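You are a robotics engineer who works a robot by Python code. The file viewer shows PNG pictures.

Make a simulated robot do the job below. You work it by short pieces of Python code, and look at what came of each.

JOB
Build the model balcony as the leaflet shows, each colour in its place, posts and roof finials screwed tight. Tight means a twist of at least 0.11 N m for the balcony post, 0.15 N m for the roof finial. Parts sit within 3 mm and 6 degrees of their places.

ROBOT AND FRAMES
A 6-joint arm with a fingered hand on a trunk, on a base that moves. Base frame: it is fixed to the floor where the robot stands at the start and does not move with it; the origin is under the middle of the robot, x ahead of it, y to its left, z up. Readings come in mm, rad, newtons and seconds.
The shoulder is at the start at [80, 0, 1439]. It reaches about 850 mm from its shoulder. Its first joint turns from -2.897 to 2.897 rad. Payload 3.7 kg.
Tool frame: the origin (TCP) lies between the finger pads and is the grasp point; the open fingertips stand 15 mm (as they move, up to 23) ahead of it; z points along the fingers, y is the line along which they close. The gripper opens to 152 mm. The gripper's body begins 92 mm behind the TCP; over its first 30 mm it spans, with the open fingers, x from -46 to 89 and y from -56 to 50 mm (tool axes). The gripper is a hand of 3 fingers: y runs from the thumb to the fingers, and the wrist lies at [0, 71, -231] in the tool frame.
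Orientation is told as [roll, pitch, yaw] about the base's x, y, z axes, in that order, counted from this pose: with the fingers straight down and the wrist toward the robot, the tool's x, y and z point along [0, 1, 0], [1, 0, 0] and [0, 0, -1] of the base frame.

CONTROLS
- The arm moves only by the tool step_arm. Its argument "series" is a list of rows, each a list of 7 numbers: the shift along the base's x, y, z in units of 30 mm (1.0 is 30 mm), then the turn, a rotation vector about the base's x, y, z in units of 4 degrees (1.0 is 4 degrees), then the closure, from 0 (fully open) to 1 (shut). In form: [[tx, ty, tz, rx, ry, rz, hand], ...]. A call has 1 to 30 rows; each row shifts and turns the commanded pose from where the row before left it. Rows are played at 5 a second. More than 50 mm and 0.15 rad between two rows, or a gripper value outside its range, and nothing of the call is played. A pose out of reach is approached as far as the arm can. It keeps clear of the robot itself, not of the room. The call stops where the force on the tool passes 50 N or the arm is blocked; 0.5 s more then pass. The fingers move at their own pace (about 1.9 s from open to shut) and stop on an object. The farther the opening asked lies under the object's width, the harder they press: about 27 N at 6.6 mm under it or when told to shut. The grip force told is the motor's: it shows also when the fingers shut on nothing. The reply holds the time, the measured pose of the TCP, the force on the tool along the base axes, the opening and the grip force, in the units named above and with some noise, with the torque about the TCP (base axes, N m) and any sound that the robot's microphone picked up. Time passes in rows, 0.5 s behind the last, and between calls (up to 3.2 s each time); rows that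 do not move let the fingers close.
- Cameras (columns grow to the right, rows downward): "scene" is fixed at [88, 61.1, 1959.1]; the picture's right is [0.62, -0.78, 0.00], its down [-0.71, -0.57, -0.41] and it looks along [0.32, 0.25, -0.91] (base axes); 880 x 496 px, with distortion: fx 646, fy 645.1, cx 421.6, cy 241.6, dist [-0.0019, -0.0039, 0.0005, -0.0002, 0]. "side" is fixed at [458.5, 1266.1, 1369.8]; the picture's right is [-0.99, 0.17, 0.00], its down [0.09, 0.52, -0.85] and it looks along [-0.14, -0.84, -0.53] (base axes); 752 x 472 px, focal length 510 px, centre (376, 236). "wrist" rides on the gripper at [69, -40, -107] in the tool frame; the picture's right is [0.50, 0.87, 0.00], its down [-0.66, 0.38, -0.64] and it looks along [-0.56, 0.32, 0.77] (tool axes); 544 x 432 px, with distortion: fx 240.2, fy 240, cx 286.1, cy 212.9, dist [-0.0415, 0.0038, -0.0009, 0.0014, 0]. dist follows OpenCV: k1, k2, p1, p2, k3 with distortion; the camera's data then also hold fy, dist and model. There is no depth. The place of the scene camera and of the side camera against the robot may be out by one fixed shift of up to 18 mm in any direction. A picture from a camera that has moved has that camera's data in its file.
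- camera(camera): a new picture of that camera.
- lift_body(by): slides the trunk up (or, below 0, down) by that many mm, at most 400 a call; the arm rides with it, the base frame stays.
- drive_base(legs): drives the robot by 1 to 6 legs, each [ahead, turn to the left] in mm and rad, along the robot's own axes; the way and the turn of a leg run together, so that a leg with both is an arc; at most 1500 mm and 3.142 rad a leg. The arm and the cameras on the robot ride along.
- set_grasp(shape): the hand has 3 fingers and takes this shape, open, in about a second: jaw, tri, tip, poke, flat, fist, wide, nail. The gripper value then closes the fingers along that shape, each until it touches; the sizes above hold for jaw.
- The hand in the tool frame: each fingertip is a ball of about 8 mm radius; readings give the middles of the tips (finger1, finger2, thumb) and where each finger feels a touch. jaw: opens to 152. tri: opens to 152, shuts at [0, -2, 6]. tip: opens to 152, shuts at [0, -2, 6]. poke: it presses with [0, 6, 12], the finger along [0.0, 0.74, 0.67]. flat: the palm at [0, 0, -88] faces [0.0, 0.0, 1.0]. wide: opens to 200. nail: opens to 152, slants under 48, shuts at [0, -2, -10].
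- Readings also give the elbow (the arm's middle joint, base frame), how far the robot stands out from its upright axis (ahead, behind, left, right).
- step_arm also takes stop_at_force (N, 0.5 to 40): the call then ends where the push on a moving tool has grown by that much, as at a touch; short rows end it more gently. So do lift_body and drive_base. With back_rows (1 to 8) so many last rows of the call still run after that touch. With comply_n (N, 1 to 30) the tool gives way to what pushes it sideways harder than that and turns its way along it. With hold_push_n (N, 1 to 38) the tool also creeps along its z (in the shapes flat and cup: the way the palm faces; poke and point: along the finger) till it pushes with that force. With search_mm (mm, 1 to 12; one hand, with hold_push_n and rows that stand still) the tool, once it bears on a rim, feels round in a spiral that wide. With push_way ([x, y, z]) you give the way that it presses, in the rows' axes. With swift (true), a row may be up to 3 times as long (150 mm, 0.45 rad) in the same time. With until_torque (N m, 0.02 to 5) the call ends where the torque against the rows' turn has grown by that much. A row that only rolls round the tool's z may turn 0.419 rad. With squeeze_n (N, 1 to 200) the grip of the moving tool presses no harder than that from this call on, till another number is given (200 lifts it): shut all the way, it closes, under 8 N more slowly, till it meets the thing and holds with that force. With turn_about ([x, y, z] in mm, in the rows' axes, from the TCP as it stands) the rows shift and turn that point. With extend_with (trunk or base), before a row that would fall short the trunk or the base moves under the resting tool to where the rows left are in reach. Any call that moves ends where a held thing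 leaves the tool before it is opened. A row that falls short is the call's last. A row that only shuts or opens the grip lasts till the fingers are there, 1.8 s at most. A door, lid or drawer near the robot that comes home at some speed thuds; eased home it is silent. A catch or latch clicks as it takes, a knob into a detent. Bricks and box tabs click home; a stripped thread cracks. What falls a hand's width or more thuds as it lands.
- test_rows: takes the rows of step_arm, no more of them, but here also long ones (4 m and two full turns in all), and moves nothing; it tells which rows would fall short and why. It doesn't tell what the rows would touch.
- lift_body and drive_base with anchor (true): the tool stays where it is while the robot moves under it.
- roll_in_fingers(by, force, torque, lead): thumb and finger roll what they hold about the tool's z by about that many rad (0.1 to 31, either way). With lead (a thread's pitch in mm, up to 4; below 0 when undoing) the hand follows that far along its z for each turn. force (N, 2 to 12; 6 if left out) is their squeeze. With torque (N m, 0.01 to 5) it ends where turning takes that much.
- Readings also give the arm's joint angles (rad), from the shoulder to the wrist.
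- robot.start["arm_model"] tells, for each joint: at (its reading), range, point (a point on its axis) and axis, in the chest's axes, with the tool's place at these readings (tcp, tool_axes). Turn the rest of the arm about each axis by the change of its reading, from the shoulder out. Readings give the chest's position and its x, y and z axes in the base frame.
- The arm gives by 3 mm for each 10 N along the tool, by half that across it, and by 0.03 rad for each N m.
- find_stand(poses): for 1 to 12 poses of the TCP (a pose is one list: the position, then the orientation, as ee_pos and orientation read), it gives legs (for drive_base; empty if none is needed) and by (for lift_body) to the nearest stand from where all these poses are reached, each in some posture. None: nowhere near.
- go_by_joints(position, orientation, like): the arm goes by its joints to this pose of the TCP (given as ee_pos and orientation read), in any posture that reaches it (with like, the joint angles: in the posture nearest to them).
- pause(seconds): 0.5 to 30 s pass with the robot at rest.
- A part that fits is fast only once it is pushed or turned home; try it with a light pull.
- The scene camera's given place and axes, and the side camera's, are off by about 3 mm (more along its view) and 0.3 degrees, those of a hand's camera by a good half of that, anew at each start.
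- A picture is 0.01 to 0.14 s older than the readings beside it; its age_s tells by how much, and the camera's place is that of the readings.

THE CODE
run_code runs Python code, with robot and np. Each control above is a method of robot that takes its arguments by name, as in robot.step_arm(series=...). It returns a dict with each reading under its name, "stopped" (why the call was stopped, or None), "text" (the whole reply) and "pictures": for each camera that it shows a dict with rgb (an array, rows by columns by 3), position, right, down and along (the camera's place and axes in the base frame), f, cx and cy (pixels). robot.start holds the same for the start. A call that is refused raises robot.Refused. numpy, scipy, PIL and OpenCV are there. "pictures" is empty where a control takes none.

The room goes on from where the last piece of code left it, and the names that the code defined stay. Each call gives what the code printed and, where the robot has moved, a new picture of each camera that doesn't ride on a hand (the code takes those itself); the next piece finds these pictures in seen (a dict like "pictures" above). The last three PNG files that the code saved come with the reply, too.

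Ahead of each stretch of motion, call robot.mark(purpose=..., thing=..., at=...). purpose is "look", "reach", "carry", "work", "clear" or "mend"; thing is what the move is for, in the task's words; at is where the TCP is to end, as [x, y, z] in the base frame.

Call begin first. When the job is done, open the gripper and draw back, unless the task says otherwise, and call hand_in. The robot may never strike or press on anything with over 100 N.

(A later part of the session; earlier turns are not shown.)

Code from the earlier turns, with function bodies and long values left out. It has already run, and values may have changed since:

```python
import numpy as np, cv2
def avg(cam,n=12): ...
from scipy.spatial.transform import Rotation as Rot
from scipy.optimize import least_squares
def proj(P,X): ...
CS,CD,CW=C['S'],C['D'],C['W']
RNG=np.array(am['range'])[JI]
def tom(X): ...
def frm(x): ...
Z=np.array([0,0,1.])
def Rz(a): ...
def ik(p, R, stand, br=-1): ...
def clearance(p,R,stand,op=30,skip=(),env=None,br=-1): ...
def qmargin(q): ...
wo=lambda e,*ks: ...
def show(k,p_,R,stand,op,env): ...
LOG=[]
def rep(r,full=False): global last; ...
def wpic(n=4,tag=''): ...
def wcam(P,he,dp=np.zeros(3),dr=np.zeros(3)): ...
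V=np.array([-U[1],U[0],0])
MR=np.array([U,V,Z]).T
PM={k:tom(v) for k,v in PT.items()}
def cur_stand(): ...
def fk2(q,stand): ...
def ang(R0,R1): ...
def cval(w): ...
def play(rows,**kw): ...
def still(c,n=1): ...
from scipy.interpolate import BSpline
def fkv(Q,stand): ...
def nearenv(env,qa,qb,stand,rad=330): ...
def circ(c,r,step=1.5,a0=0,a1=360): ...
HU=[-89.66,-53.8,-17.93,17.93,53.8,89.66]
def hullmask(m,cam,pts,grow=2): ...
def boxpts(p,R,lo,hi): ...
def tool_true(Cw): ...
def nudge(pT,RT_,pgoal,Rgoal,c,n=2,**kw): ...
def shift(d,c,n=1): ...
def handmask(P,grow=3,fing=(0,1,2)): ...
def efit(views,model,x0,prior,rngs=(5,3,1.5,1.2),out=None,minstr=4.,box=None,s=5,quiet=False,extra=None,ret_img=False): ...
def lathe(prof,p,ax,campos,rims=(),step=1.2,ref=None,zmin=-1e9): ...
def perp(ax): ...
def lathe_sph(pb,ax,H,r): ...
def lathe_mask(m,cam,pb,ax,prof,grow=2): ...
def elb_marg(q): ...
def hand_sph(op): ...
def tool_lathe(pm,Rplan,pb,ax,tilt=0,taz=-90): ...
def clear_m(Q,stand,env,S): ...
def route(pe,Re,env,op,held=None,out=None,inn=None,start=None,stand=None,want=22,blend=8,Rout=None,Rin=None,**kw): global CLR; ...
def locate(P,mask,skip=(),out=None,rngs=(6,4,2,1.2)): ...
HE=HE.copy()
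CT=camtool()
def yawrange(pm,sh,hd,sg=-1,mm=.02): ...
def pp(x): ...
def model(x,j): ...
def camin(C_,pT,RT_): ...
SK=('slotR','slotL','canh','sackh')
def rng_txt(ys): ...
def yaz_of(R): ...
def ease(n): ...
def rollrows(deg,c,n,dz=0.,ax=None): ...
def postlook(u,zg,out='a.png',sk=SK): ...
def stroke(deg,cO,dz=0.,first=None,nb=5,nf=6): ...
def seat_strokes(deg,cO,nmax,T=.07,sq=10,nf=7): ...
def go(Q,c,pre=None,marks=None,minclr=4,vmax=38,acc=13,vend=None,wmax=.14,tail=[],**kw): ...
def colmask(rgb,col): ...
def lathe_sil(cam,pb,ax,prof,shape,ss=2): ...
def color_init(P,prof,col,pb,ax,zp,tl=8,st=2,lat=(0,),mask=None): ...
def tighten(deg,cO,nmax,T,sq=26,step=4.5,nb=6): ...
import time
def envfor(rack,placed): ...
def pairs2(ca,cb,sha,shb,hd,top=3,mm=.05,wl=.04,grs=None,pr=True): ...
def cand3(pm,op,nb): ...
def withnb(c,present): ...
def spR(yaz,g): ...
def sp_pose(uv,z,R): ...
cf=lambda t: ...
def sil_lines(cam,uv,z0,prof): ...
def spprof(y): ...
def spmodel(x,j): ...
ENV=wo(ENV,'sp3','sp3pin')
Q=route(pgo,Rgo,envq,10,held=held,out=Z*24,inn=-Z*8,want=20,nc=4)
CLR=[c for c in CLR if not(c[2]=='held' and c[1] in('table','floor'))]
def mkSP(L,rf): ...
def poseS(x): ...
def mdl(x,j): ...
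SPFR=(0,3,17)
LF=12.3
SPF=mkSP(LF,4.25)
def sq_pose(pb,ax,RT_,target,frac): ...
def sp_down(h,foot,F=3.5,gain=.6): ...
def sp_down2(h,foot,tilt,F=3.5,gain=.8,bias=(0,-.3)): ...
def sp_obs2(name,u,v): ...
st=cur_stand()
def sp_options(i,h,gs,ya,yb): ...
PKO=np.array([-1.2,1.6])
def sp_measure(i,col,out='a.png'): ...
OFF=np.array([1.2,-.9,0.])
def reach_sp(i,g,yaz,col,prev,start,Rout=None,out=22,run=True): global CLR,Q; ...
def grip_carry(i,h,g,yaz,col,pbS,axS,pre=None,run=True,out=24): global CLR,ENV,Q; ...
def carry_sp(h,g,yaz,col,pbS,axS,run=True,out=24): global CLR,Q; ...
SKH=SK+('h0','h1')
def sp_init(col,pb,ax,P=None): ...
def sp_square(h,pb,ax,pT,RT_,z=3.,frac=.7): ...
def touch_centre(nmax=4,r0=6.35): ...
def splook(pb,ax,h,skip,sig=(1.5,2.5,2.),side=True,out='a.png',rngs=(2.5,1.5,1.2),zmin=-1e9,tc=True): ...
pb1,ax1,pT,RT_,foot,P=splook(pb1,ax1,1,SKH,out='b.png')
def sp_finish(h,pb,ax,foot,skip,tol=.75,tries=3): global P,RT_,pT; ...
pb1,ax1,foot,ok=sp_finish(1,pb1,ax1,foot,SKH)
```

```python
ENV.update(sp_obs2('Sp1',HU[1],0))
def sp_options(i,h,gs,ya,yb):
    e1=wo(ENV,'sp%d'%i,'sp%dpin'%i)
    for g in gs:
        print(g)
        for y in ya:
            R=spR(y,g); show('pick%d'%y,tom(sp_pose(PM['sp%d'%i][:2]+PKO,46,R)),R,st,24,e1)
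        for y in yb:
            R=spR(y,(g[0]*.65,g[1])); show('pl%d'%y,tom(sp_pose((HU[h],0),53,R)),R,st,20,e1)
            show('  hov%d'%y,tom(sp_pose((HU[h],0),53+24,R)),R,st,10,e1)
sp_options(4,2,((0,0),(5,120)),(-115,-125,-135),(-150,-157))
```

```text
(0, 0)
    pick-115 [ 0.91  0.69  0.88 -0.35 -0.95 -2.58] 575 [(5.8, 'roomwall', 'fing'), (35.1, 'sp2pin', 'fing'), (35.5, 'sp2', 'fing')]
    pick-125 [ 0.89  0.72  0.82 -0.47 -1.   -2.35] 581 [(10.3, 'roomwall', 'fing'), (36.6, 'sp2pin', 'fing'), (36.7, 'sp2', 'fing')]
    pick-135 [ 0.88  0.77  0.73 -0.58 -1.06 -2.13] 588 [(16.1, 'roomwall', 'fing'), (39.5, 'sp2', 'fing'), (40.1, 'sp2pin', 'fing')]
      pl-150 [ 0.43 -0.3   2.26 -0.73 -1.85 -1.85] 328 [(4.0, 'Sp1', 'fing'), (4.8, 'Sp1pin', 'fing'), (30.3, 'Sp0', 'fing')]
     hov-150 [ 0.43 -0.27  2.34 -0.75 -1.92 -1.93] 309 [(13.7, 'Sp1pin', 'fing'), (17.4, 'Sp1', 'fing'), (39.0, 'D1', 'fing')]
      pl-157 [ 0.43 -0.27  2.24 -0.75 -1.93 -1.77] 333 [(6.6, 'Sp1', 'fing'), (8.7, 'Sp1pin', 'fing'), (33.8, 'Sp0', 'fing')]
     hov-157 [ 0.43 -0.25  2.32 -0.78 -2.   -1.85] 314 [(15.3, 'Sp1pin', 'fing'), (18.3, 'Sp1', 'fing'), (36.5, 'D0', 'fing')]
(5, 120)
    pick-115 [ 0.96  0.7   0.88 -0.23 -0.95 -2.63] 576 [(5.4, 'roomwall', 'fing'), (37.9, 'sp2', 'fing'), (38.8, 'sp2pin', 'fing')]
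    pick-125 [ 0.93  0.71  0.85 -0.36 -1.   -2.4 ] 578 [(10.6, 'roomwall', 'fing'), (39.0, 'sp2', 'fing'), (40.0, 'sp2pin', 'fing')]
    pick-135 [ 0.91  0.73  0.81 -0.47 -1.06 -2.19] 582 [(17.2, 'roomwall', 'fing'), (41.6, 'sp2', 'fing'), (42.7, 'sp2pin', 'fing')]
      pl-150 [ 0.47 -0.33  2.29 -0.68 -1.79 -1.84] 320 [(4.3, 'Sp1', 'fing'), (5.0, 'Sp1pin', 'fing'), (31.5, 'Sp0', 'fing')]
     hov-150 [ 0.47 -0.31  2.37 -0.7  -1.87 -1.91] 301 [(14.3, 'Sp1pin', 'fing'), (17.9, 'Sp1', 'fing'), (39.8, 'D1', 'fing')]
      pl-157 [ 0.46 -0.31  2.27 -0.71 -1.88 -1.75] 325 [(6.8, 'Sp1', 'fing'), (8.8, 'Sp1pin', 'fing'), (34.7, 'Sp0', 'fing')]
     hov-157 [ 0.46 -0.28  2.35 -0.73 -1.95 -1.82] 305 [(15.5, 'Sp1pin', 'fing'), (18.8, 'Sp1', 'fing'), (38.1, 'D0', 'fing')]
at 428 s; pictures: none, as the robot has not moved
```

```python
g2=(3,120)
r=reach_sp(4,g2,-127,('yellow','green'),'Sp1',(pT,RT_))
if r: pbS,axS,P=sp_measure(4,'green')
```

```text
clear: [(0.1, 'Sp1', 'fing', 0.0), (1.5, 'sp4', 'fing', 1.0), (3.5, 'Sp1pin', 'fing', 0.01), (4.5, 'Sp0', 'fing', 0.0), (4.6, 'sp4pin', 'fing', 0.98), (6.2, 'Sp0pin', 'fing', 0.0)]
  q min [ 0.31 -0.3   0.84 -0.85 -1.99 -2.39] max [ 0.92  0.71  2.54 -0.41 -1.02 -1.6 ] margin 0.02
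  length 536 top 212
[[-54.0, -2.0, 58.0], [-52.0, 8.0, 112.0], [-46.0, 41.0, 156.0], [-35.0, 82.0, 192.0], [-23.0, 132.0, 212.0], [-11.0, 185.0, 202.0], [-2.0, 233.0, 174.0], [10.0, 281.0, 147.0], [24.0, 328.0, 124.0], [35.0, 360.0, 98.0], [37.0, 367.0, 58.0]]
[(3.5, 'Sp1pin', 'fing', 0.01), (4.5, 'Sp0', 'fing', 0.0), (4.6, 'sp4pin', 'fing', 0.98), (6.2, 'Sp0pin', 'fing', 0.0)]
19 rows: every row is in reach
t 429.3 m [-54.75  -1.1   57.53] F [0.2, 1.0, 0.4] T [-0.01, 0.0, 0.05] w 20.0 g 0.1 stop None
    ['mean force: [-0.02, -0.18, 0.55]', "joints allow a turn about the tool's z of: [0.0, -0.175]"]
t 433.7 m [ 35.24 367.57  51.03] F [-0.1, 0.2, -0.5] T [-0.02, 0.01, -0.02] w 24.0 g 0.0 stop None
    ["joints allow a turn about the tool's z of: [0.524, -0.349]"]
  efit n 130 med 0.15 inl 0.95 x [ 0.97  0.41  1.38  0.28 -0.76] sd [0.14 0.24 0.36 0.09 0.13]
head [ 0.62 -0.43  6.14] lean 1.8839749097352296
at 434 s; pictures: scene, side, a.png
```

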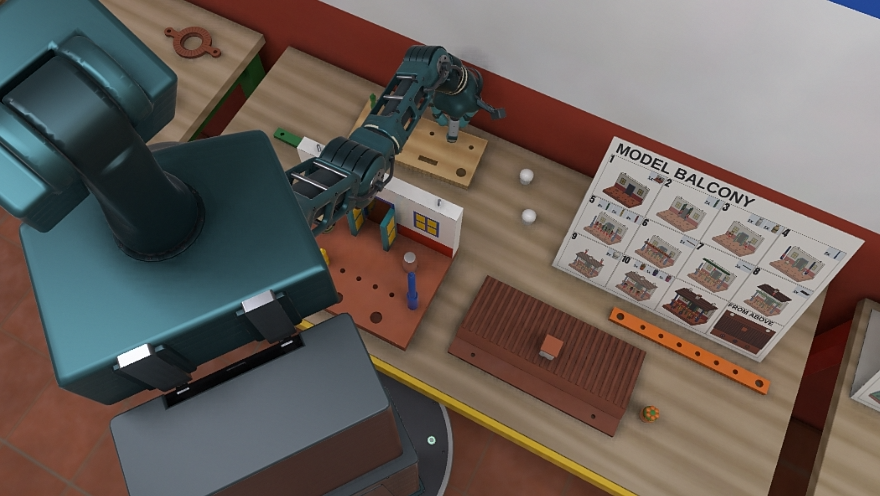

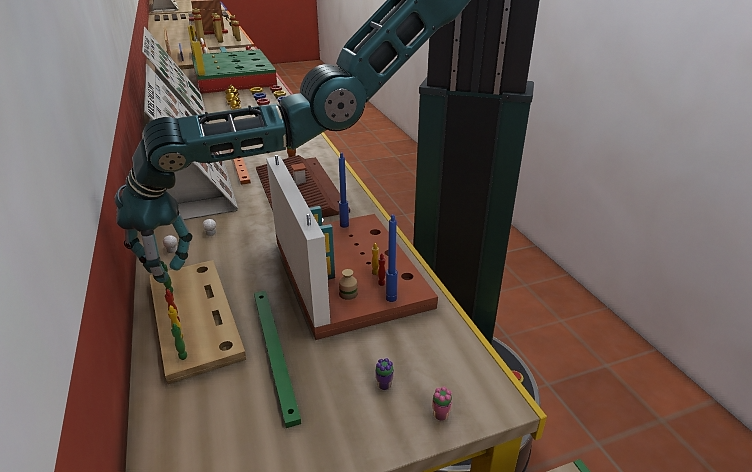

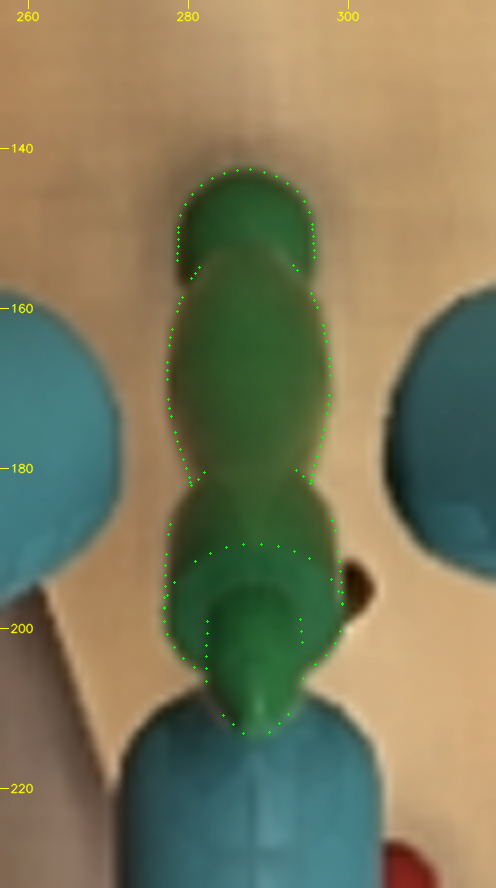

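```python
pbS,axS,r=grip_carry(4,2,g2,-154,'green',pbS,axS,run=False)
```

```text
t 435.0 m [ 35.44 368.04  50.13] F [0.3, 0.2, 0.0] T [0.0, 0.01, -0.04] w 11.0 g 9.8 stop None
    ['mean force: [0.1, 0.09, 0.03]', 'touch: [[5.5, 3.5, 6.8], [-6.8, 2.7, 5.6], [-0.3, -6.7, 5.0]]', "joints allow a turn about the tool's z of: [0.524, -0.349]"]
  efit n 65 med 0.17 inl 1.00 x [-0.33  0.97  0.95 -0.19  0.61] sd [0.23 0.37 0.51 0.15 0.23]
head [-0.38 -0.08  5.22] lean 2.4908943404787984
  clear: [(-19.9, 'wall', 'held', 0.66), (3.7, 'table', 'held', 0.0), (4.0, 'floor', 'held', 1.0), (6.8, 'D0', 'held', 0.72), (10.7, 'Sp1pin', 'fing', 1.0), (12.6, 'Sp1', 'fing', 1.0)]
  q min [ 0.31 -0.3   0.83 -0.79 -1.94 -2.55] max [ 0.91  0.71  2.5  -0.41 -1.01 -1.84] margin 0.07
  length 1030 top 418
[[35.0, 366.0, 50.0], [31.0, 367.0, 146.0], [23.0, 378.0, 251.0], [8.0, 371.0, 356.0], [-30.0, 313.0, 413.0], [-61.0, 245.0, 339.0], [-72.0, 174.0, 261.0], [-64.0, 93.0, 193.0], [-36.0, 7.0, 139.0], [-19.0, -1.0, 112.0], [-20.0, 5.0, 85.0]]
at 435 s; pictures: scene, side, a.png
```

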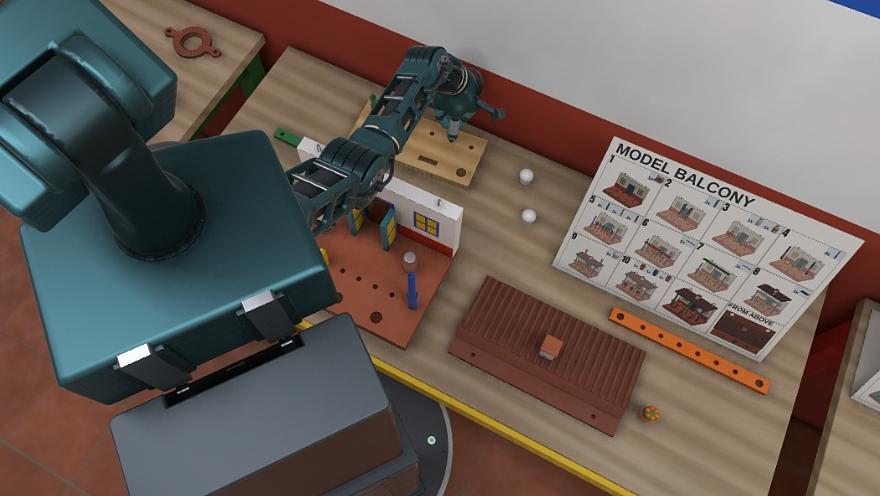

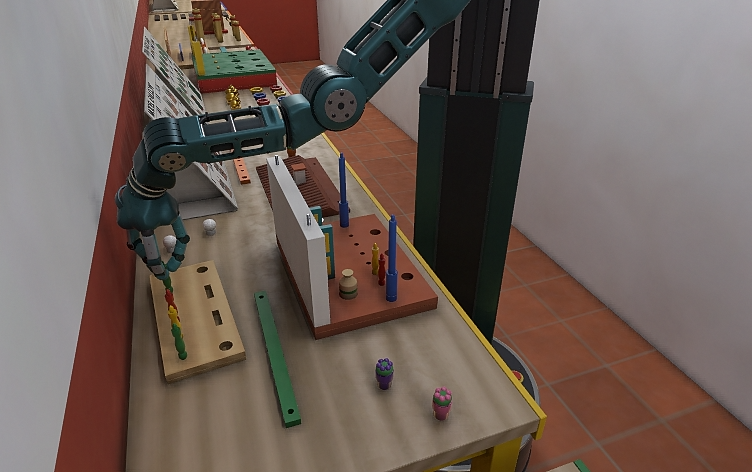

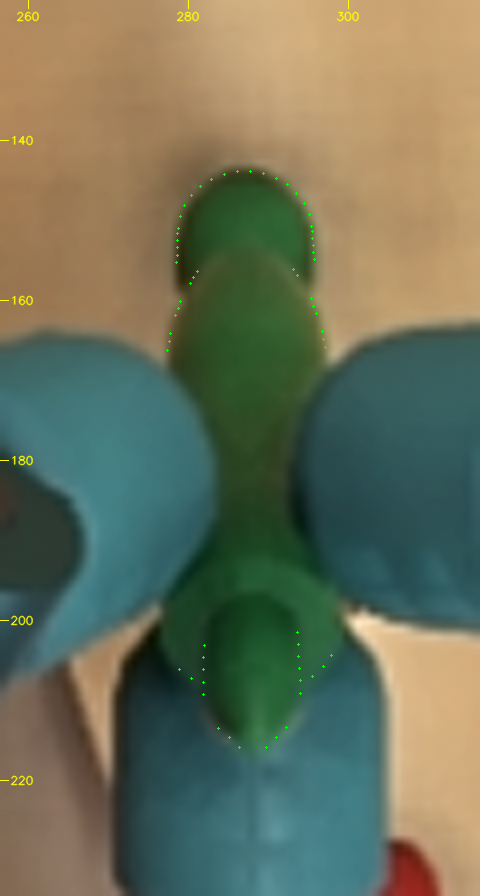

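```python
tsrc='''
def transit(qa,qb,stand,env,op,held=None,want=22,nc=3,lift=60,da=None,db=None,upright=None,slope=.3,vias=None,ns=57,mq0=.06):
    S=hand_sph(op)[0]; S=S[(np.arange(len(S))%13%3==0)|(np.arange(len(S))%13==7)|(S[:,3]>12.8)|(S[:,3]==10.3)]
    if held is not None: S=np.vstack([S,held])
    if vias is not None: nc=len(vias[0])
    env=nearenv(env,qa,qb,stand,200) or {'table':ENV['table']}; n=nc+2; k=3; kn=np.r_[[0]*k,np.linspace(0,1,n-k+1),[1]*k]; u_=np.linspace(0,1,ns); ts=u_-.45*np.sin(2*np.pi*u_)/(2*np.pi); dt=np.sqrt(np.diff(ts)*32)[:,None]
    Bm=BSpline.design_matrix(np.clip(ts,0,1),kn,k).toarray(); gre=np.array([kn[i+1:i+k+1].mean() for i in range(n)])
    c0=clear_m(np.array([qa,qb]),stand,env,S)[0]; mq=min(mq0,qmargin(qa),qmargin(qb)); me=min(10,elb_marg(np.array([qa,qb])).min())
    def ctrl(x): return np.vstack([qa,x.reshape(nc,6),qb])
    def resid(x):
        Q=Bm@ctrl(x); d,p,R=clear_m(Q,stand,env,S)
        dp=np.diff(p,axis=0); sa=np.r_[0,np.cumsum(np.linalg.norm(dp,axis=1))][:,None]
        need=np.minimum(want,np.minimum(c0[0]-.5+slope*sa,c0[1]-.5+slope*(sa[-1]-sa))); vi=np.maximum(0,need-d)*2+np.maximum(0,np.minimum(need,8)-d)*6
        r=[(dp/dt).ravel()/6,(np.diff(R,axis=0).reshape(-1,9)/dt).ravel()*25,(np.diff(Q,axis=0)/dt).ravel()*10,np.sqrt((vi**2).sum(1)),np.maximum(0,me-elb_marg(Q))*3,
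           np.maximum(0,RNG[:,0]+mq-Q).ravel()*900,np.maximum(0,Q-RNG[:,1]+mq).ravel()*900,np.maximum(0,Q[:,4]+.3)*300,np.maximum(0,.4-Q[:,2])*100]
        if da is not None: r.append((dp[0]/np.linalg.norm(dp[0])-da)*12)
        if db is not None: r.append((dp[-1]/np.linalg.norm(dp[-1])-db)*12)
        if upright is not None: r.append(((R@upright[0])[:,:2]*upright[1]).ravel())
        return np.concatenate(r)
    inits=[]
    if vias is None:
        for lf,bk in ((lift,0),(lift*2.5,0),(lift*1.5,-70)):
            X=[]
            for t in gre[1:-1]:
                q=qa+(qb-qa)*t; p,R=fk2(q,stand); q2=ik(p+(Z*lf+V*bk)*np.sin(np.pi*t)**.5,R,stand)[0]
                X.append(np.clip(q2,RNG[:,0]+.07,RNG[:,1]-.07) if np.abs(q2-q).max()<1.3 else q)
            inits.append(np.ravel(X))
    else:
        for via in vias:
            X=[]
            for t,pv in zip(gre[1:-1],via):
                q=qa+(qb-qa)*t; R0=fk2(q,stand)[1]; pv=frm(pv)
                def rq(w):
                    R=Rot.from_rotvec(w).as_matrix()@R0; q2=ik(pv,R,stand)[0]; return np.r_[w,np.maximum(0,RNG[:,0]+.08-q2)*20,np.maximum(0,q2-RNG[:,1]+.08)*20,(q2-q)[3:]*.3]
                w=least_squares(rq,np.zeros(3)).x; X.append(ik(pv,Rot.from_rotvec(w).as_matrix()@R0,stand)[0])
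            inits.append(np.ravel(X))
    best=None
    for X in inits:
        s=least_squares(resid,X,x_scale=.05,max_nfev=45); print('   cost %.0f'%s.cost,end='')
        if best is None or s.cost<best.cost: best=s
    print()
    return BSpline.design_matrix(np.linspace(0,1,300),kn,k).toarray()@ctrl(best.x)
'''
exec(tsrc)
def carry_sp(h,g,yaz,col,pbS,axS,run=True,out=24):
    global Q,CLR
    held=lathe_sph(pbS-axS*12,axS,82,6.3); u0=tom(last['ee_pos'])[0]; u1=HU[h]
    pgo,Rgo=tool_lathe(np.array([HU[h],0,LF+5.5])-OFF,spR(yaz,g),pbS,axS)
    um=np.clip((u0+u1)/2,-50,50); u2=np.clip(u1,-50,50)
    vias=[[(u0,350,150),(um,220,290),(u2,95,290),(u1*.8,30,170)]]
    Q=route(pgo,Rgo,wo(ENV,'rack'),10,held=held,out=Z*out,inn=-Z*8,want=18,vias=vias)
    p_,R_,_,_=fkv(Q,cur_stand()); print(tom(p_[::len(p_)//10]).round().tolist(),[round(np.degrees(np.arccos((x@axS)[2]))) for x in R_[::len(p_)//10]])
    CLR=[c for c in CLR if not(c[2]=='held' and c[1] in('table','floor'))]
    global PGO; PGO=pgo
    r=go(Q,1.,marks=('carry',col+' spindle',pgo-Z*18),vmax=34,acc=10,minclr=5) if run else None
    return pbS,axS,r
t0=time.time(); _=carry_sp(2,g2,-154,'green',pbS,axS,run=False); print(time.time()-t0)
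```

```text
cost 177
  clear: [(3.7, 'table', 'held', 0.0), (4.0, 'floor', 'held', 1.0), (10.7, 'Sp1pin', 'fing', 1.0), (12.6, 'Sp1', 'fing', 1.0), (15.4, 'roomwall', 'fing', 0.01), (16.9, 'wall', 'held', 0.66)]
  q min [ 0.32 -0.29  0.83 -1.22 -1.95 -2.74] max [ 0.91  0.71  2.51 -0.42 -1.01 -1.84] margin 0.06
  length 573 top 257
[[35.0, 366.0, 50.0], [35.0, 360.0, 98.0], [31.0, 331.0, 136.0], [24.0, 285.0, 171.0], [19.0, 235.0, 204.0], [16.0, 184.0, 236.0], [13.0, 128.0, 257.0], [4.0, 78.0, 233.0], [-7.0, 51.0, 181.0], [-14.0, 21.0, 129.0]] [0, 3, 6, 10, 14, 20, 24, 23, 17, 9]
12.358988761901855
at 435 s; pictures: none, as the robot has not moved
```

```python
r=go(Q,1.,marks=('carry','green spindle',PGO-Z*18),vmax=34,acc=10,minclr=5)
SKH=SK+('h0','h1','h2')
if r:
    pb1,ax1=sp_init('green',pbS,axS)
    pb1,ax1,pT,RT_,foot,P=splook(pb1,ax1,2,SKH,rngs=(3,2,1.5,1.2),out='b.png')
```

```text
20 rows: every row is in reach
t 439.5 m [-16.77   1.01  77.33] F [-0.5, 0.6, -1.1] T [-0.02, -0.02, -0.03] w 11.2 g 9.6 stop None
    ['touch: [[5.7, 2.7, 5.0], [-6.0, 2.9, 5.7], [-0.6, -5.9, 5.1]]', "joints allow a turn about the tool's z of: [0.0, -0.349]"]
  efit n 113 med 0.06 inl 1.00 x [-0.73 -1.32  0.64 -1.01 -0.35  0.26] sd [0.26 0.21 0.14 1.14 1.37 0.49]
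  touch centre [-0.33  0.27] 2 6.572705783348548
  efit n 105 med 0.25 inl 0.76 x [ 0.23 -0.55  0.35 -1.37  2.72] sd [0.07 0.11 0.19 0.09 0.12]
  foot [-18.53   1.86   7.22] err [ 0.6  -1.86] tilt [ 1.87 -0.91] tcp [-16.18   0.08  77.38] head in tool [-0.57 -0.25  4.92]
at 439 s; pictures: scene, side, b.png
```

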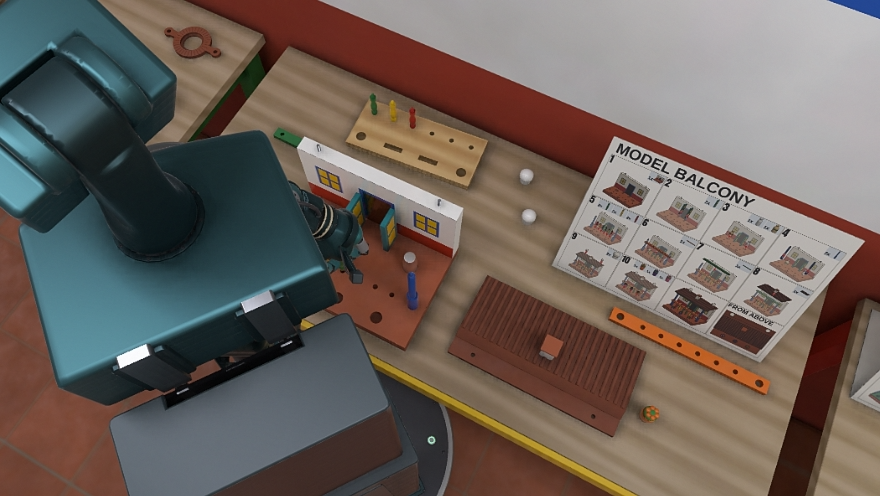

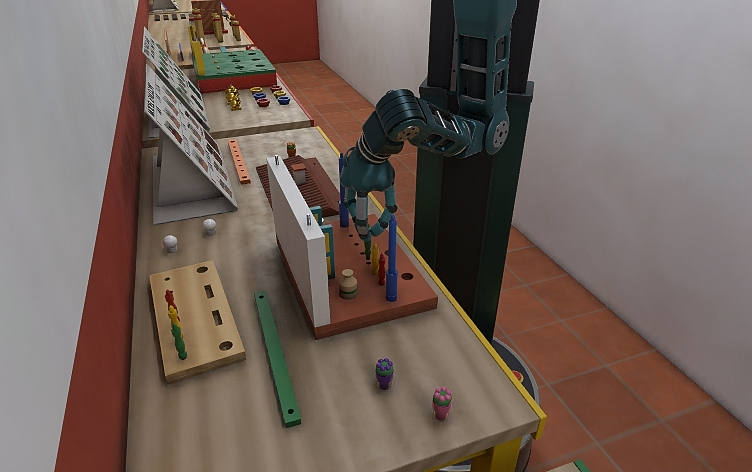

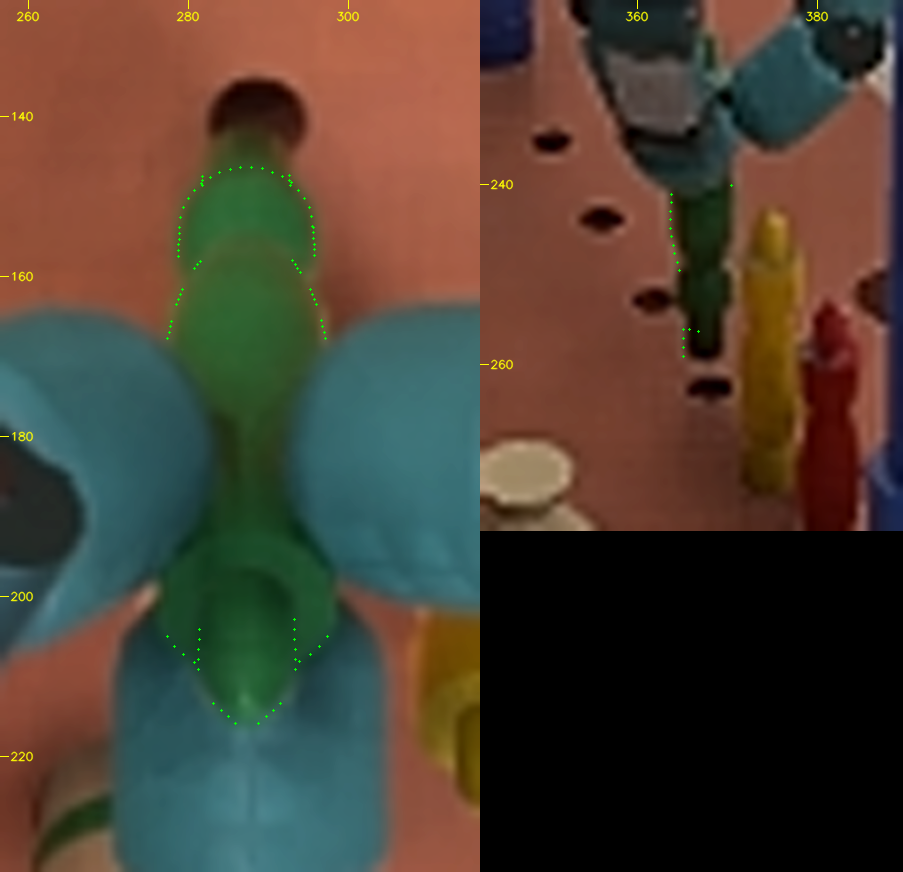

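```python
pb1,ax1,foot,ok=sp_finish(2,pb1,ax1,foot,SKH); print(ok)
```

```text
t 440.4 m [-15.7    0.28  72.13] F [0.2, 0.6, -0.5] T [0.01, -0.02, 0.01] w 10.6 g 10.2 stop None
    ['touch: [[7.3, 3.2, 5.8], [-6.5, 3.5, 5.7], [0.0, -7.3, 5.6]]', "joints allow a turn about the tool's z of: [0.175, -0.175]"]
  efit n 107 med 0.06 inl 1.00 x [ 0.09 -1.15  0.32  0.32  0.02 -0.68] sd [0.26 0.2  0.13 1.15 1.36 0.5 ]
  touch centre [-0.11  0.27] 3 6.901605239295467
  efit n 96 med 0.27 inl 0.84 x [ 0.06 -0.14 -0.07 -0.41 -0.84] sd [0.07 0.1  0.17 0.09 0.12]
  foot [-17.85   2.08   0.93] err [-0.08 -2.08] tilt [ 1.73 -1.93] tcp [-15.79  -0.75  71.14] head in tool [-0.42 -0.3   4.99]
t 441.1 m [-17.21  -0.64  71.83] F [-0.2, 0.1, -0.4] T [-0.02, 0.04, 0.0] w 11.0 g 10.2 stop None
    ['touch: [[5.3, 4.2, 6.2], [-5.8, 2.9, 5.2], [0.5, -6.8, 4.9]]', "joints allow a turn about the tool's z of: [0.175, -0.175]"]
  efit n 107 med 0.07 inl 1.00 x [-0.74 -1.13  1.56 -0.61 -0.35  0.5 ] sd [0.26 0.21 0.13 1.16 1.37 0.51]
  touch centre [-0.06  0.16] 4 6.831838416924346
  efit n 98 med 0.25 inl 0.80 x [ 0.01 -0.16  0.66  0.24  0.66] sd [0.06 0.08 0.16 0.09 0.11]
  foot [-18.11  -0.08   2.52] err [0.18 0.08] tilt [ 1.68 -1.22] tcp [-16.2   -1.95  72.1 ] head in tool [-0.27 -0.31  4.33]
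t 443.6 m [-19.76  -0.63  56.53] F [-0.1, -0.2, 0.7] T [-0.03, 0.0, 0.0] w 10.7 g 10.3 stop stopped in row 10: the force on the tool changed by as much as was asked; the commanded pose now lies on the row's line, as far along as the tool got
    ['touch: [[6.3, 3.6, 6.2], [-6.2, 3.2, 6.4], [0.0, -7.9, 4.7]]', "joints allow a turn about the tool's z of: [0.175, -0.175]", "stopped in row 10: the force on the tool changed by as much as was asked; the commanded pose now lies on the row's line, as far along as the tool got"]
  went down 15.3 expected 14.8
  efit n 95 med 0.09 inl 1.00 x [-0.53 -1.45  0.39  0.06 -0.24  0.71] sd [0.24 0.2  0.13 1.21 1.37 0.53]
  touch centre [ 0.09 -0.01] 4 6.96423954107995
  efit n 86 med 0.17 inl 0.93 x [ 0.12 -0.12 -0.07 -0.61  0.59] sd [0.06 0.08 0.15 0.08 0.09]
  foot [-19.32   0.45 -13.51] err [ 1.39 -0.45] tilt [ 0.87 -0.9 ] tcp [-18.49  -1.02  56.18] head in tool [-0.16 -0.42  4.4 ]
True
at 444 s; pictures: scene, side, a.png, b.png
```

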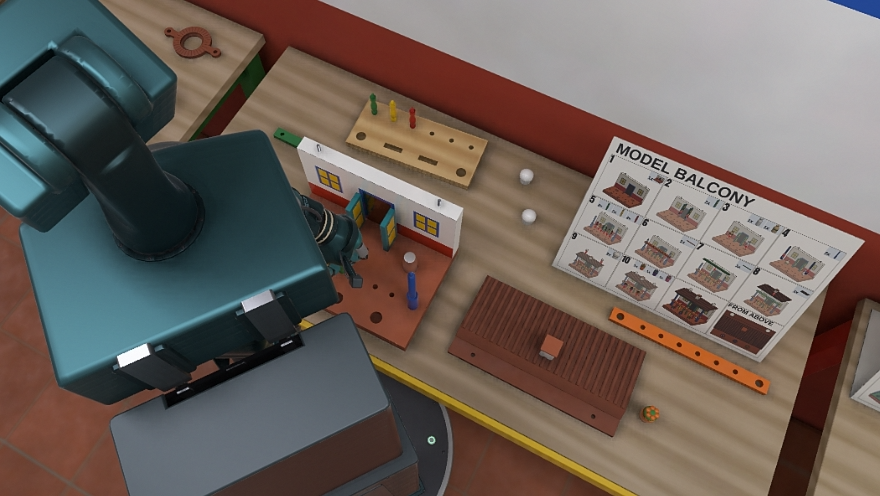

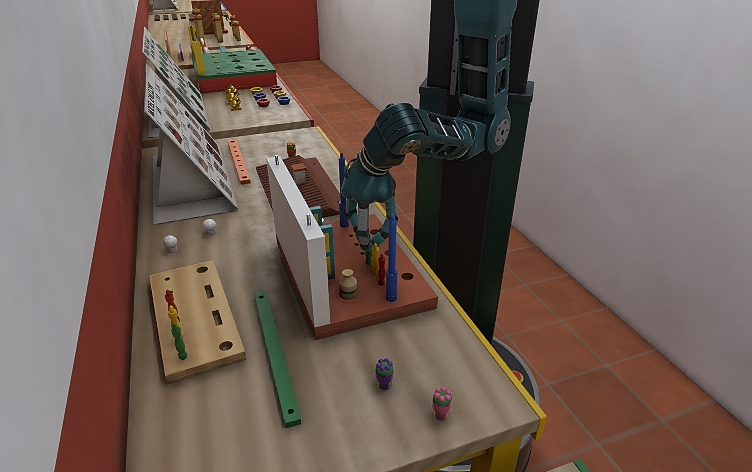

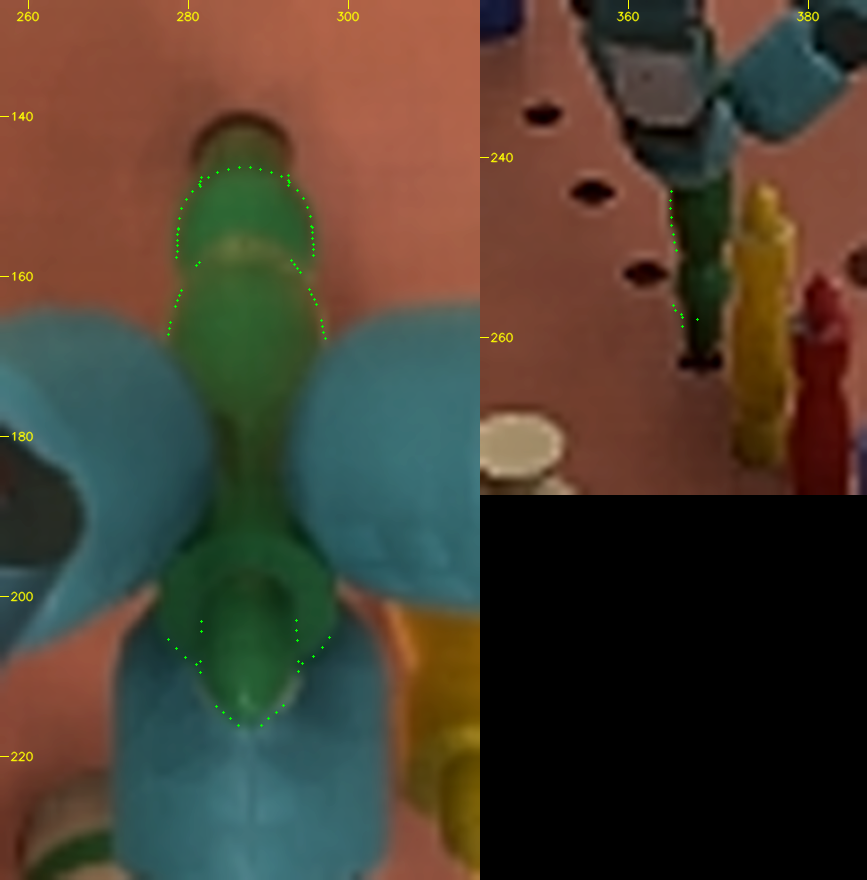

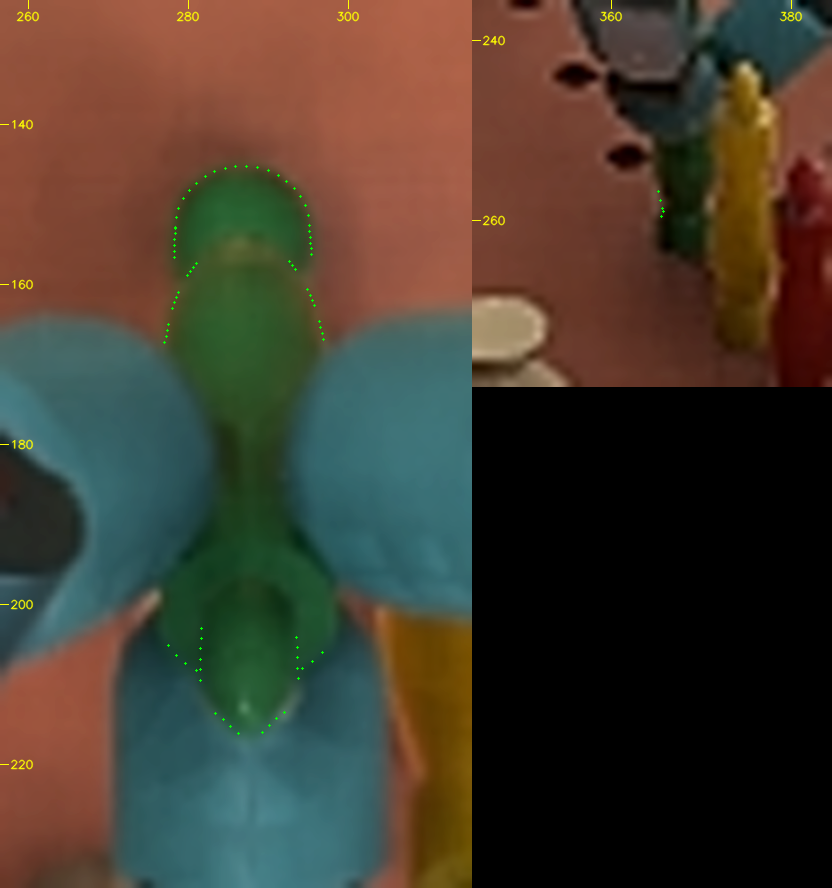

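```python
ENV.update(sp_obs2('Sp2',HU[2],0))
sp_options(0,3,((0,0),),(-100,-110),(-155,-162))
g3=(0,0)
r=reach_sp(0,g3,-104,('green','green'),'Sp2',(pT,RT_),run=False)
```

```text
(0, 0)
    pick-100 [ 0.6   0.73  0.8  -0.39 -0.94 -2.5 ] 583 [(15.9, 'sp1', 'fing'), (17.2, 'sp1pin', 'fing'), (17.3, 'roomwall', 'fing')]
    pick-110 [ 0.58  0.77  0.73 -0.52 -0.99 -2.27] 589 [(19.6, 'roomwall', 'fing'), (20.0, 'sp1', 'fing'), (22.9, 'sp1pin', 'fing')]
      pl-155 [ 0.61 -0.32  2.28 -0.71 -1.79 -1.91] 324 [(5.8, 'Sp2', 'fing'), (7.6, 'Sp2pin', 'fing'), (32.7, 'Sp1', 'fing')]
     hov-155 [ 0.61 -0.3   2.36 -0.73 -1.87 -1.98] 304 [(14.8, 'Sp2pin', 'fing'), (18.0, 'Sp2', 'fing'), (36.1, 'D0', 'fing')]
      pl-162 [ 0.61 -0.3   2.26 -0.74 -1.87 -1.83] 328 [(8.5, 'Sp2', 'fing'), (11.4, 'Sp2pin', 'fing'), (29.5, 'D0', 'fing')]
     hov-162 [ 0.61 -0.27  2.34 -0.76 -1.95 -1.9 ] 309 [(16.2, 'Sp2pin', 'fing'), (19.0, 'Sp2', 'fing'), (32.7, 'D0', 'fing')]
   cost 195   cost 204   cost 242
  clear: [(0.4, 'Sp2', 'fing', 0.0), (1.5, 'sp0', 'fing', 1.0), (3.6, 'Sp1', 'fing', 0.0), (3.8, 'Sp2pin', 'fing', 0.03), (4.6, 'sp0pin', 'fing', 0.98), (5.0, 'Sp1pin', 'fing', 0.0)]
  q min [ 0.45 -0.31  0.79 -0.72 -1.95 -2.53] max [ 0.6   0.73  2.51 -0.2  -0.96 -1.78] margin 0.06
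  length 598 top 219
[[-18.0, -1.0, 56.0], [-34.0, 9.0, 106.0], [-81.0, 34.0, 140.0], [-131.0, 57.0, 174.0], [-162.0, 96.0, 209.0], [-155.0, 158.0, 219.0], [-144.0, 220.0, 208.0], [-141.0, 278.0, 181.0], [-141.0, 321.0, 147.0], [-141.0, 346.0, 106.0], [-141.0, 354.0, 56.0]]
[(3.6, 'Sp1', 'fing', 0.0), (3.8, 'Sp2pin', 'fing', 0.03), (4.6, 'sp0pin', 'fing', 0.98), (5.0, 'Sp1pin', 'fing', 0.0)]
at 444 s; pictures: none, as the robot has not moved
```

```python
def reach_sp(i,g,yaz,col,prev,start,Rout=None,out=22,run=True):
    global Q,CLR
    uv=PM['sp%d'%i][:2]+PKO+OFF[:2]; Rp=spR(yaz,g); pe=sp_pose(uv,46,Rp); u0=tom(start[0])[0]; u1=uv[0]
    e=dict(ENV); e['sp%d'%i]=('c',tuple(uv),6.4,-10,48); e['sp%dpin'%i]=('c',tuple(uv),3.3,48,60)
    ua=np.clip(u0*.75+u1*.25,-40,40)
    vias=[[(u0*.85,25,150),(ua,100,235),(ua*.4+u1*.6,235,215),(u1,345,125)]]
    Q=route(pe,Rp,e,20,out=Z*out,inn=-Z*24,want=20,Rout=Rout,start=start,vias=vias)
    p_,R_,_,_=fkv(Q,cur_stand()); print(tom(p_[::len(p_)//10]).round().tolist())
    CLR=[c for c in CLR if not((c[3]<.05 and c[1] in(prev,prev+'pin')) or (c[3]>.93 and c[1]=='sp%d'%i))]; print(CLR[:4])
    ln=np.linalg.norm(np.diff(p_,axis=0),axis=1).sum()
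    if not run or ln>680: return None
    cf=lambda t: cval(20) if t<.3 else cval(24)
    return go(Q,cf,pre=(('clear',col[0]+' spindle',np.array(last['ee_pos'])+Z*30),still(cval(20))),marks=('reach',col[1]+' spindle',pe),minclr=3,vmax=36,acc=11)
r=reach_sp(0,g3,-104,('green','green'),'Sp2',(pT,RT_))
if r: pbS,axS,P=sp_measure(0,'green')
```

```text
cost 138
  clear: [(0.4, 'Sp2', 'fing', 0.0), (1.6, 'sp0', 'fing', 1.0), (3.6, 'Sp1', 'fing', 0.0), (3.9, 'Sp2pin', 'fing', 0.02), (4.6, 'sp0pin', 'fing', 0.98), (5.0, 'Sp1pin', 'fing', 0.0)]
  q min [ 0.38 -0.31  0.79 -0.87 -1.95 -2.49] max [ 0.59  0.73  2.5  -0.42 -0.96 -1.78] margin 0.06
  length 532 top 213
[[-18.0, -1.0, 56.0], [-23.0, 12.0, 109.0], [-34.0, 45.0, 153.0], [-47.0, 82.0, 192.0], [-64.0, 131.0, 213.0], [-82.0, 182.0, 202.0], [-98.0, 230.0, 176.0], [-114.0, 277.0, 151.0], [-129.0, 321.0, 125.0], [-139.0, 348.0, 97.0], [-141.0, 354.0, 56.0]]
[(3.6, 'Sp1', 'fing', 0.0), (4.6, 'sp0pin', 'fing', 0.98), (5.0, 'Sp1pin', 'fing', 0.0), (17.4, 'sp1', 'fing', 1.0)]
18 rows: every row is in reach
t 444.9 m [-19.7   -0.85  56.33] F [-0.1, -0.2, 0.6] T [0.01, 0.0, -0.02] w 21.0 g 0.1 stop None
    ['mean force: [0.11, 0.13, 0.34]', "joints allow a turn about the tool's z of: [0.175, -0.175]"]
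t 448.9 m [-142.82  354.83   52.43] F [0.1, -0.4, -0.4] T [0.01, 0.02, 0.0] w 24.1 g 0.1 stop None
    ["joints allow a turn about the tool's z of: [0.349, -0.349]"]
  efit n 129 med 0.13 inl 0.93 x [ 0.56  0.04  0.47  0.38 -0.74] sd [0.14 0.22 0.37 0.09 0.12]
head [-0.6   1.14  6.98] lean 0.8885343610125916
at 449 s; pictures: scene, side, a.png
```

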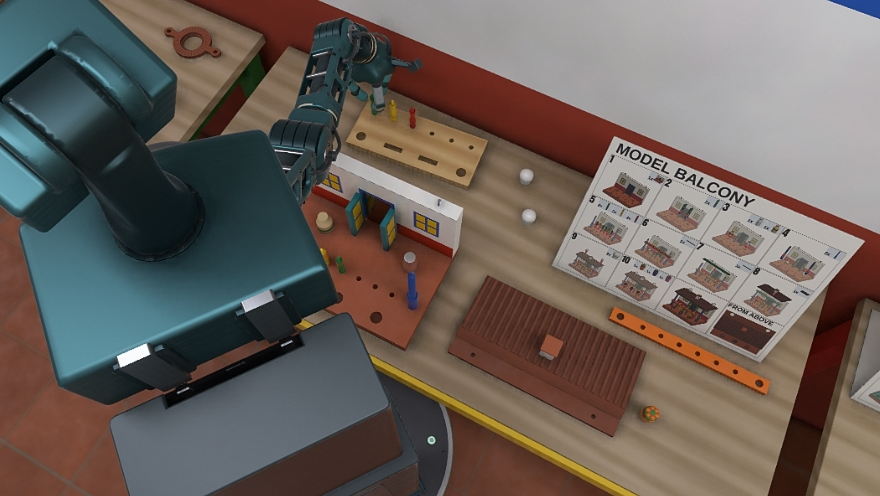

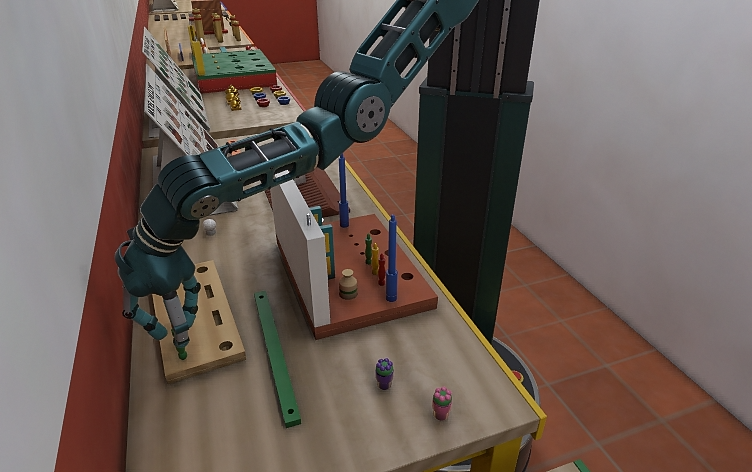

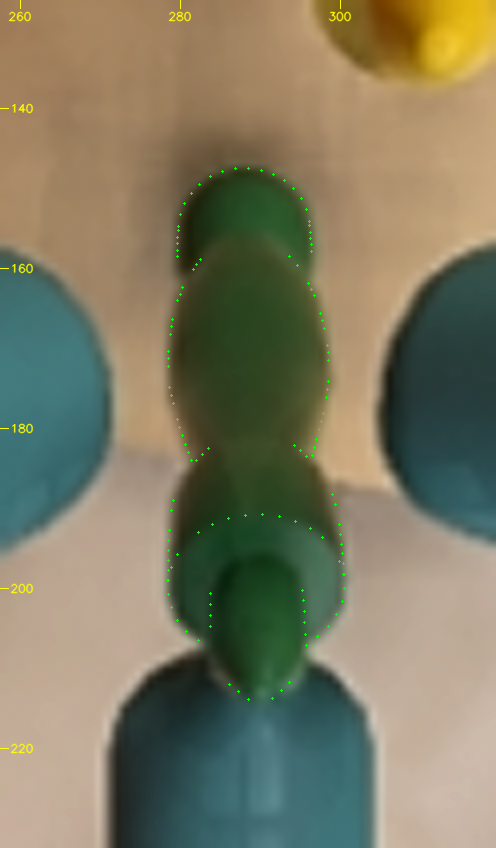

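```python
pbS,axS,r=grip_carry(0,3,g3,-160,'green',pbS,axS)
SKH=SK+('h0','h1','h2','h3')
if r:
    pb1,ax1=sp_init('green',pbS,axS)
    pb1,ax1,pT,RT_,foot,P=splook(pb1,ax1,3,SKH,rngs=(3,2,1.5,1.2),out='b.png')
```

```text
t 450.3 m [-142.86  354.63   52.53] F [0.1, -0.1, -0.2] T [-0.02, -0.03, -0.02] w 9.5 g 10.0 stop None
    ['mean force: [-0.18, 0.18, 0.11]', 'touch: [[5.9, 3.1, 4.8], [-6.0, 4.0, 5.9], [-0.3, -4.9, 6.3]]', "joints allow a turn about the tool's z of: [0.349, -0.349]"]
  efit n 64 med 0.13 inl 0.94 x [-0.18 -0.49  0.64  0.04  0.16] sd [0.22 0.35 0.54 0.14 0.21]
head [-0.1   1.32  6.35] lean 0.7300521742108582
   cost 197
  clear: [(3.4, 'table', 'held', 0.0), (4.0, 'floor', 'held', 1.0), (13.6, 'Sp2pin', 'fing', 1.0), (14.9, 'Sp2', 'fing', 1.0), (17.0, 'wall', 'held', 0.67), (17.3, 'sp1', 'fing', 0.0)]
  q min [ 0.23 -0.27  0.75 -1.23 -1.95 -2.75] max [ 0.6   0.75  2.51 -0.42 -0.95 -1.92] margin 0.06
  length 588 top 259
[[-142.0, 355.0, 50.0], [-139.0, 350.0, 97.0], [-127.0, 322.0, 132.0], [-108.0, 276.0, 166.0], [-89.0, 228.0, 200.0], [-71.0, 180.0, 236.0], [-51.0, 127.0, 259.0], [-24.0, 78.0, 239.0], [-3.0, 51.0, 187.0], [11.0, 23.0, 134.0], [18.0, 1.0, 79.0]] [1, 2, 6, 10, 15, 19, 23, 22, 17, 10, 0]
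21 rows: every row is in reach
t 455.0 m [19.08  1.21 81.03] F [-0.6, 0.1, -0.3] T [0.05, -0.01, -0.01] w 9.2 g 9.8 stop None
    ['touch: [[5.9, 3.3, 5.3], [-6.3, 3.4, 5.8], [-0.1, -5.1, 6.0]]', "joints allow a turn about the tool's z of: [0.0, -0.524]"]
  efit n 103 med 0.09 inl 1.00 x [-0.05 -0.92  0.86 -0.73 -0.24  0.47] sd [0.27 0.26 0.16 1.34 1.39 0.6 ]
  touch centre [-0.21  1.38] 2 6.377104293002275
  efit n 110 med 0.18 inl 0.80 x [-0.05 -0.25  0.28 -2.15  2.9 ] sd [0.07 0.1  0.19 0.09 0.11]
  foot [18.47 -1.33  7.99] err [-0.54  1.33] tilt [-0.25  0.12] tcp [19.56 -0.88 79.46] head in tool [-0.26  1.4   6.16]
at 455 s; pictures: scene, side, a.png, b.png
```

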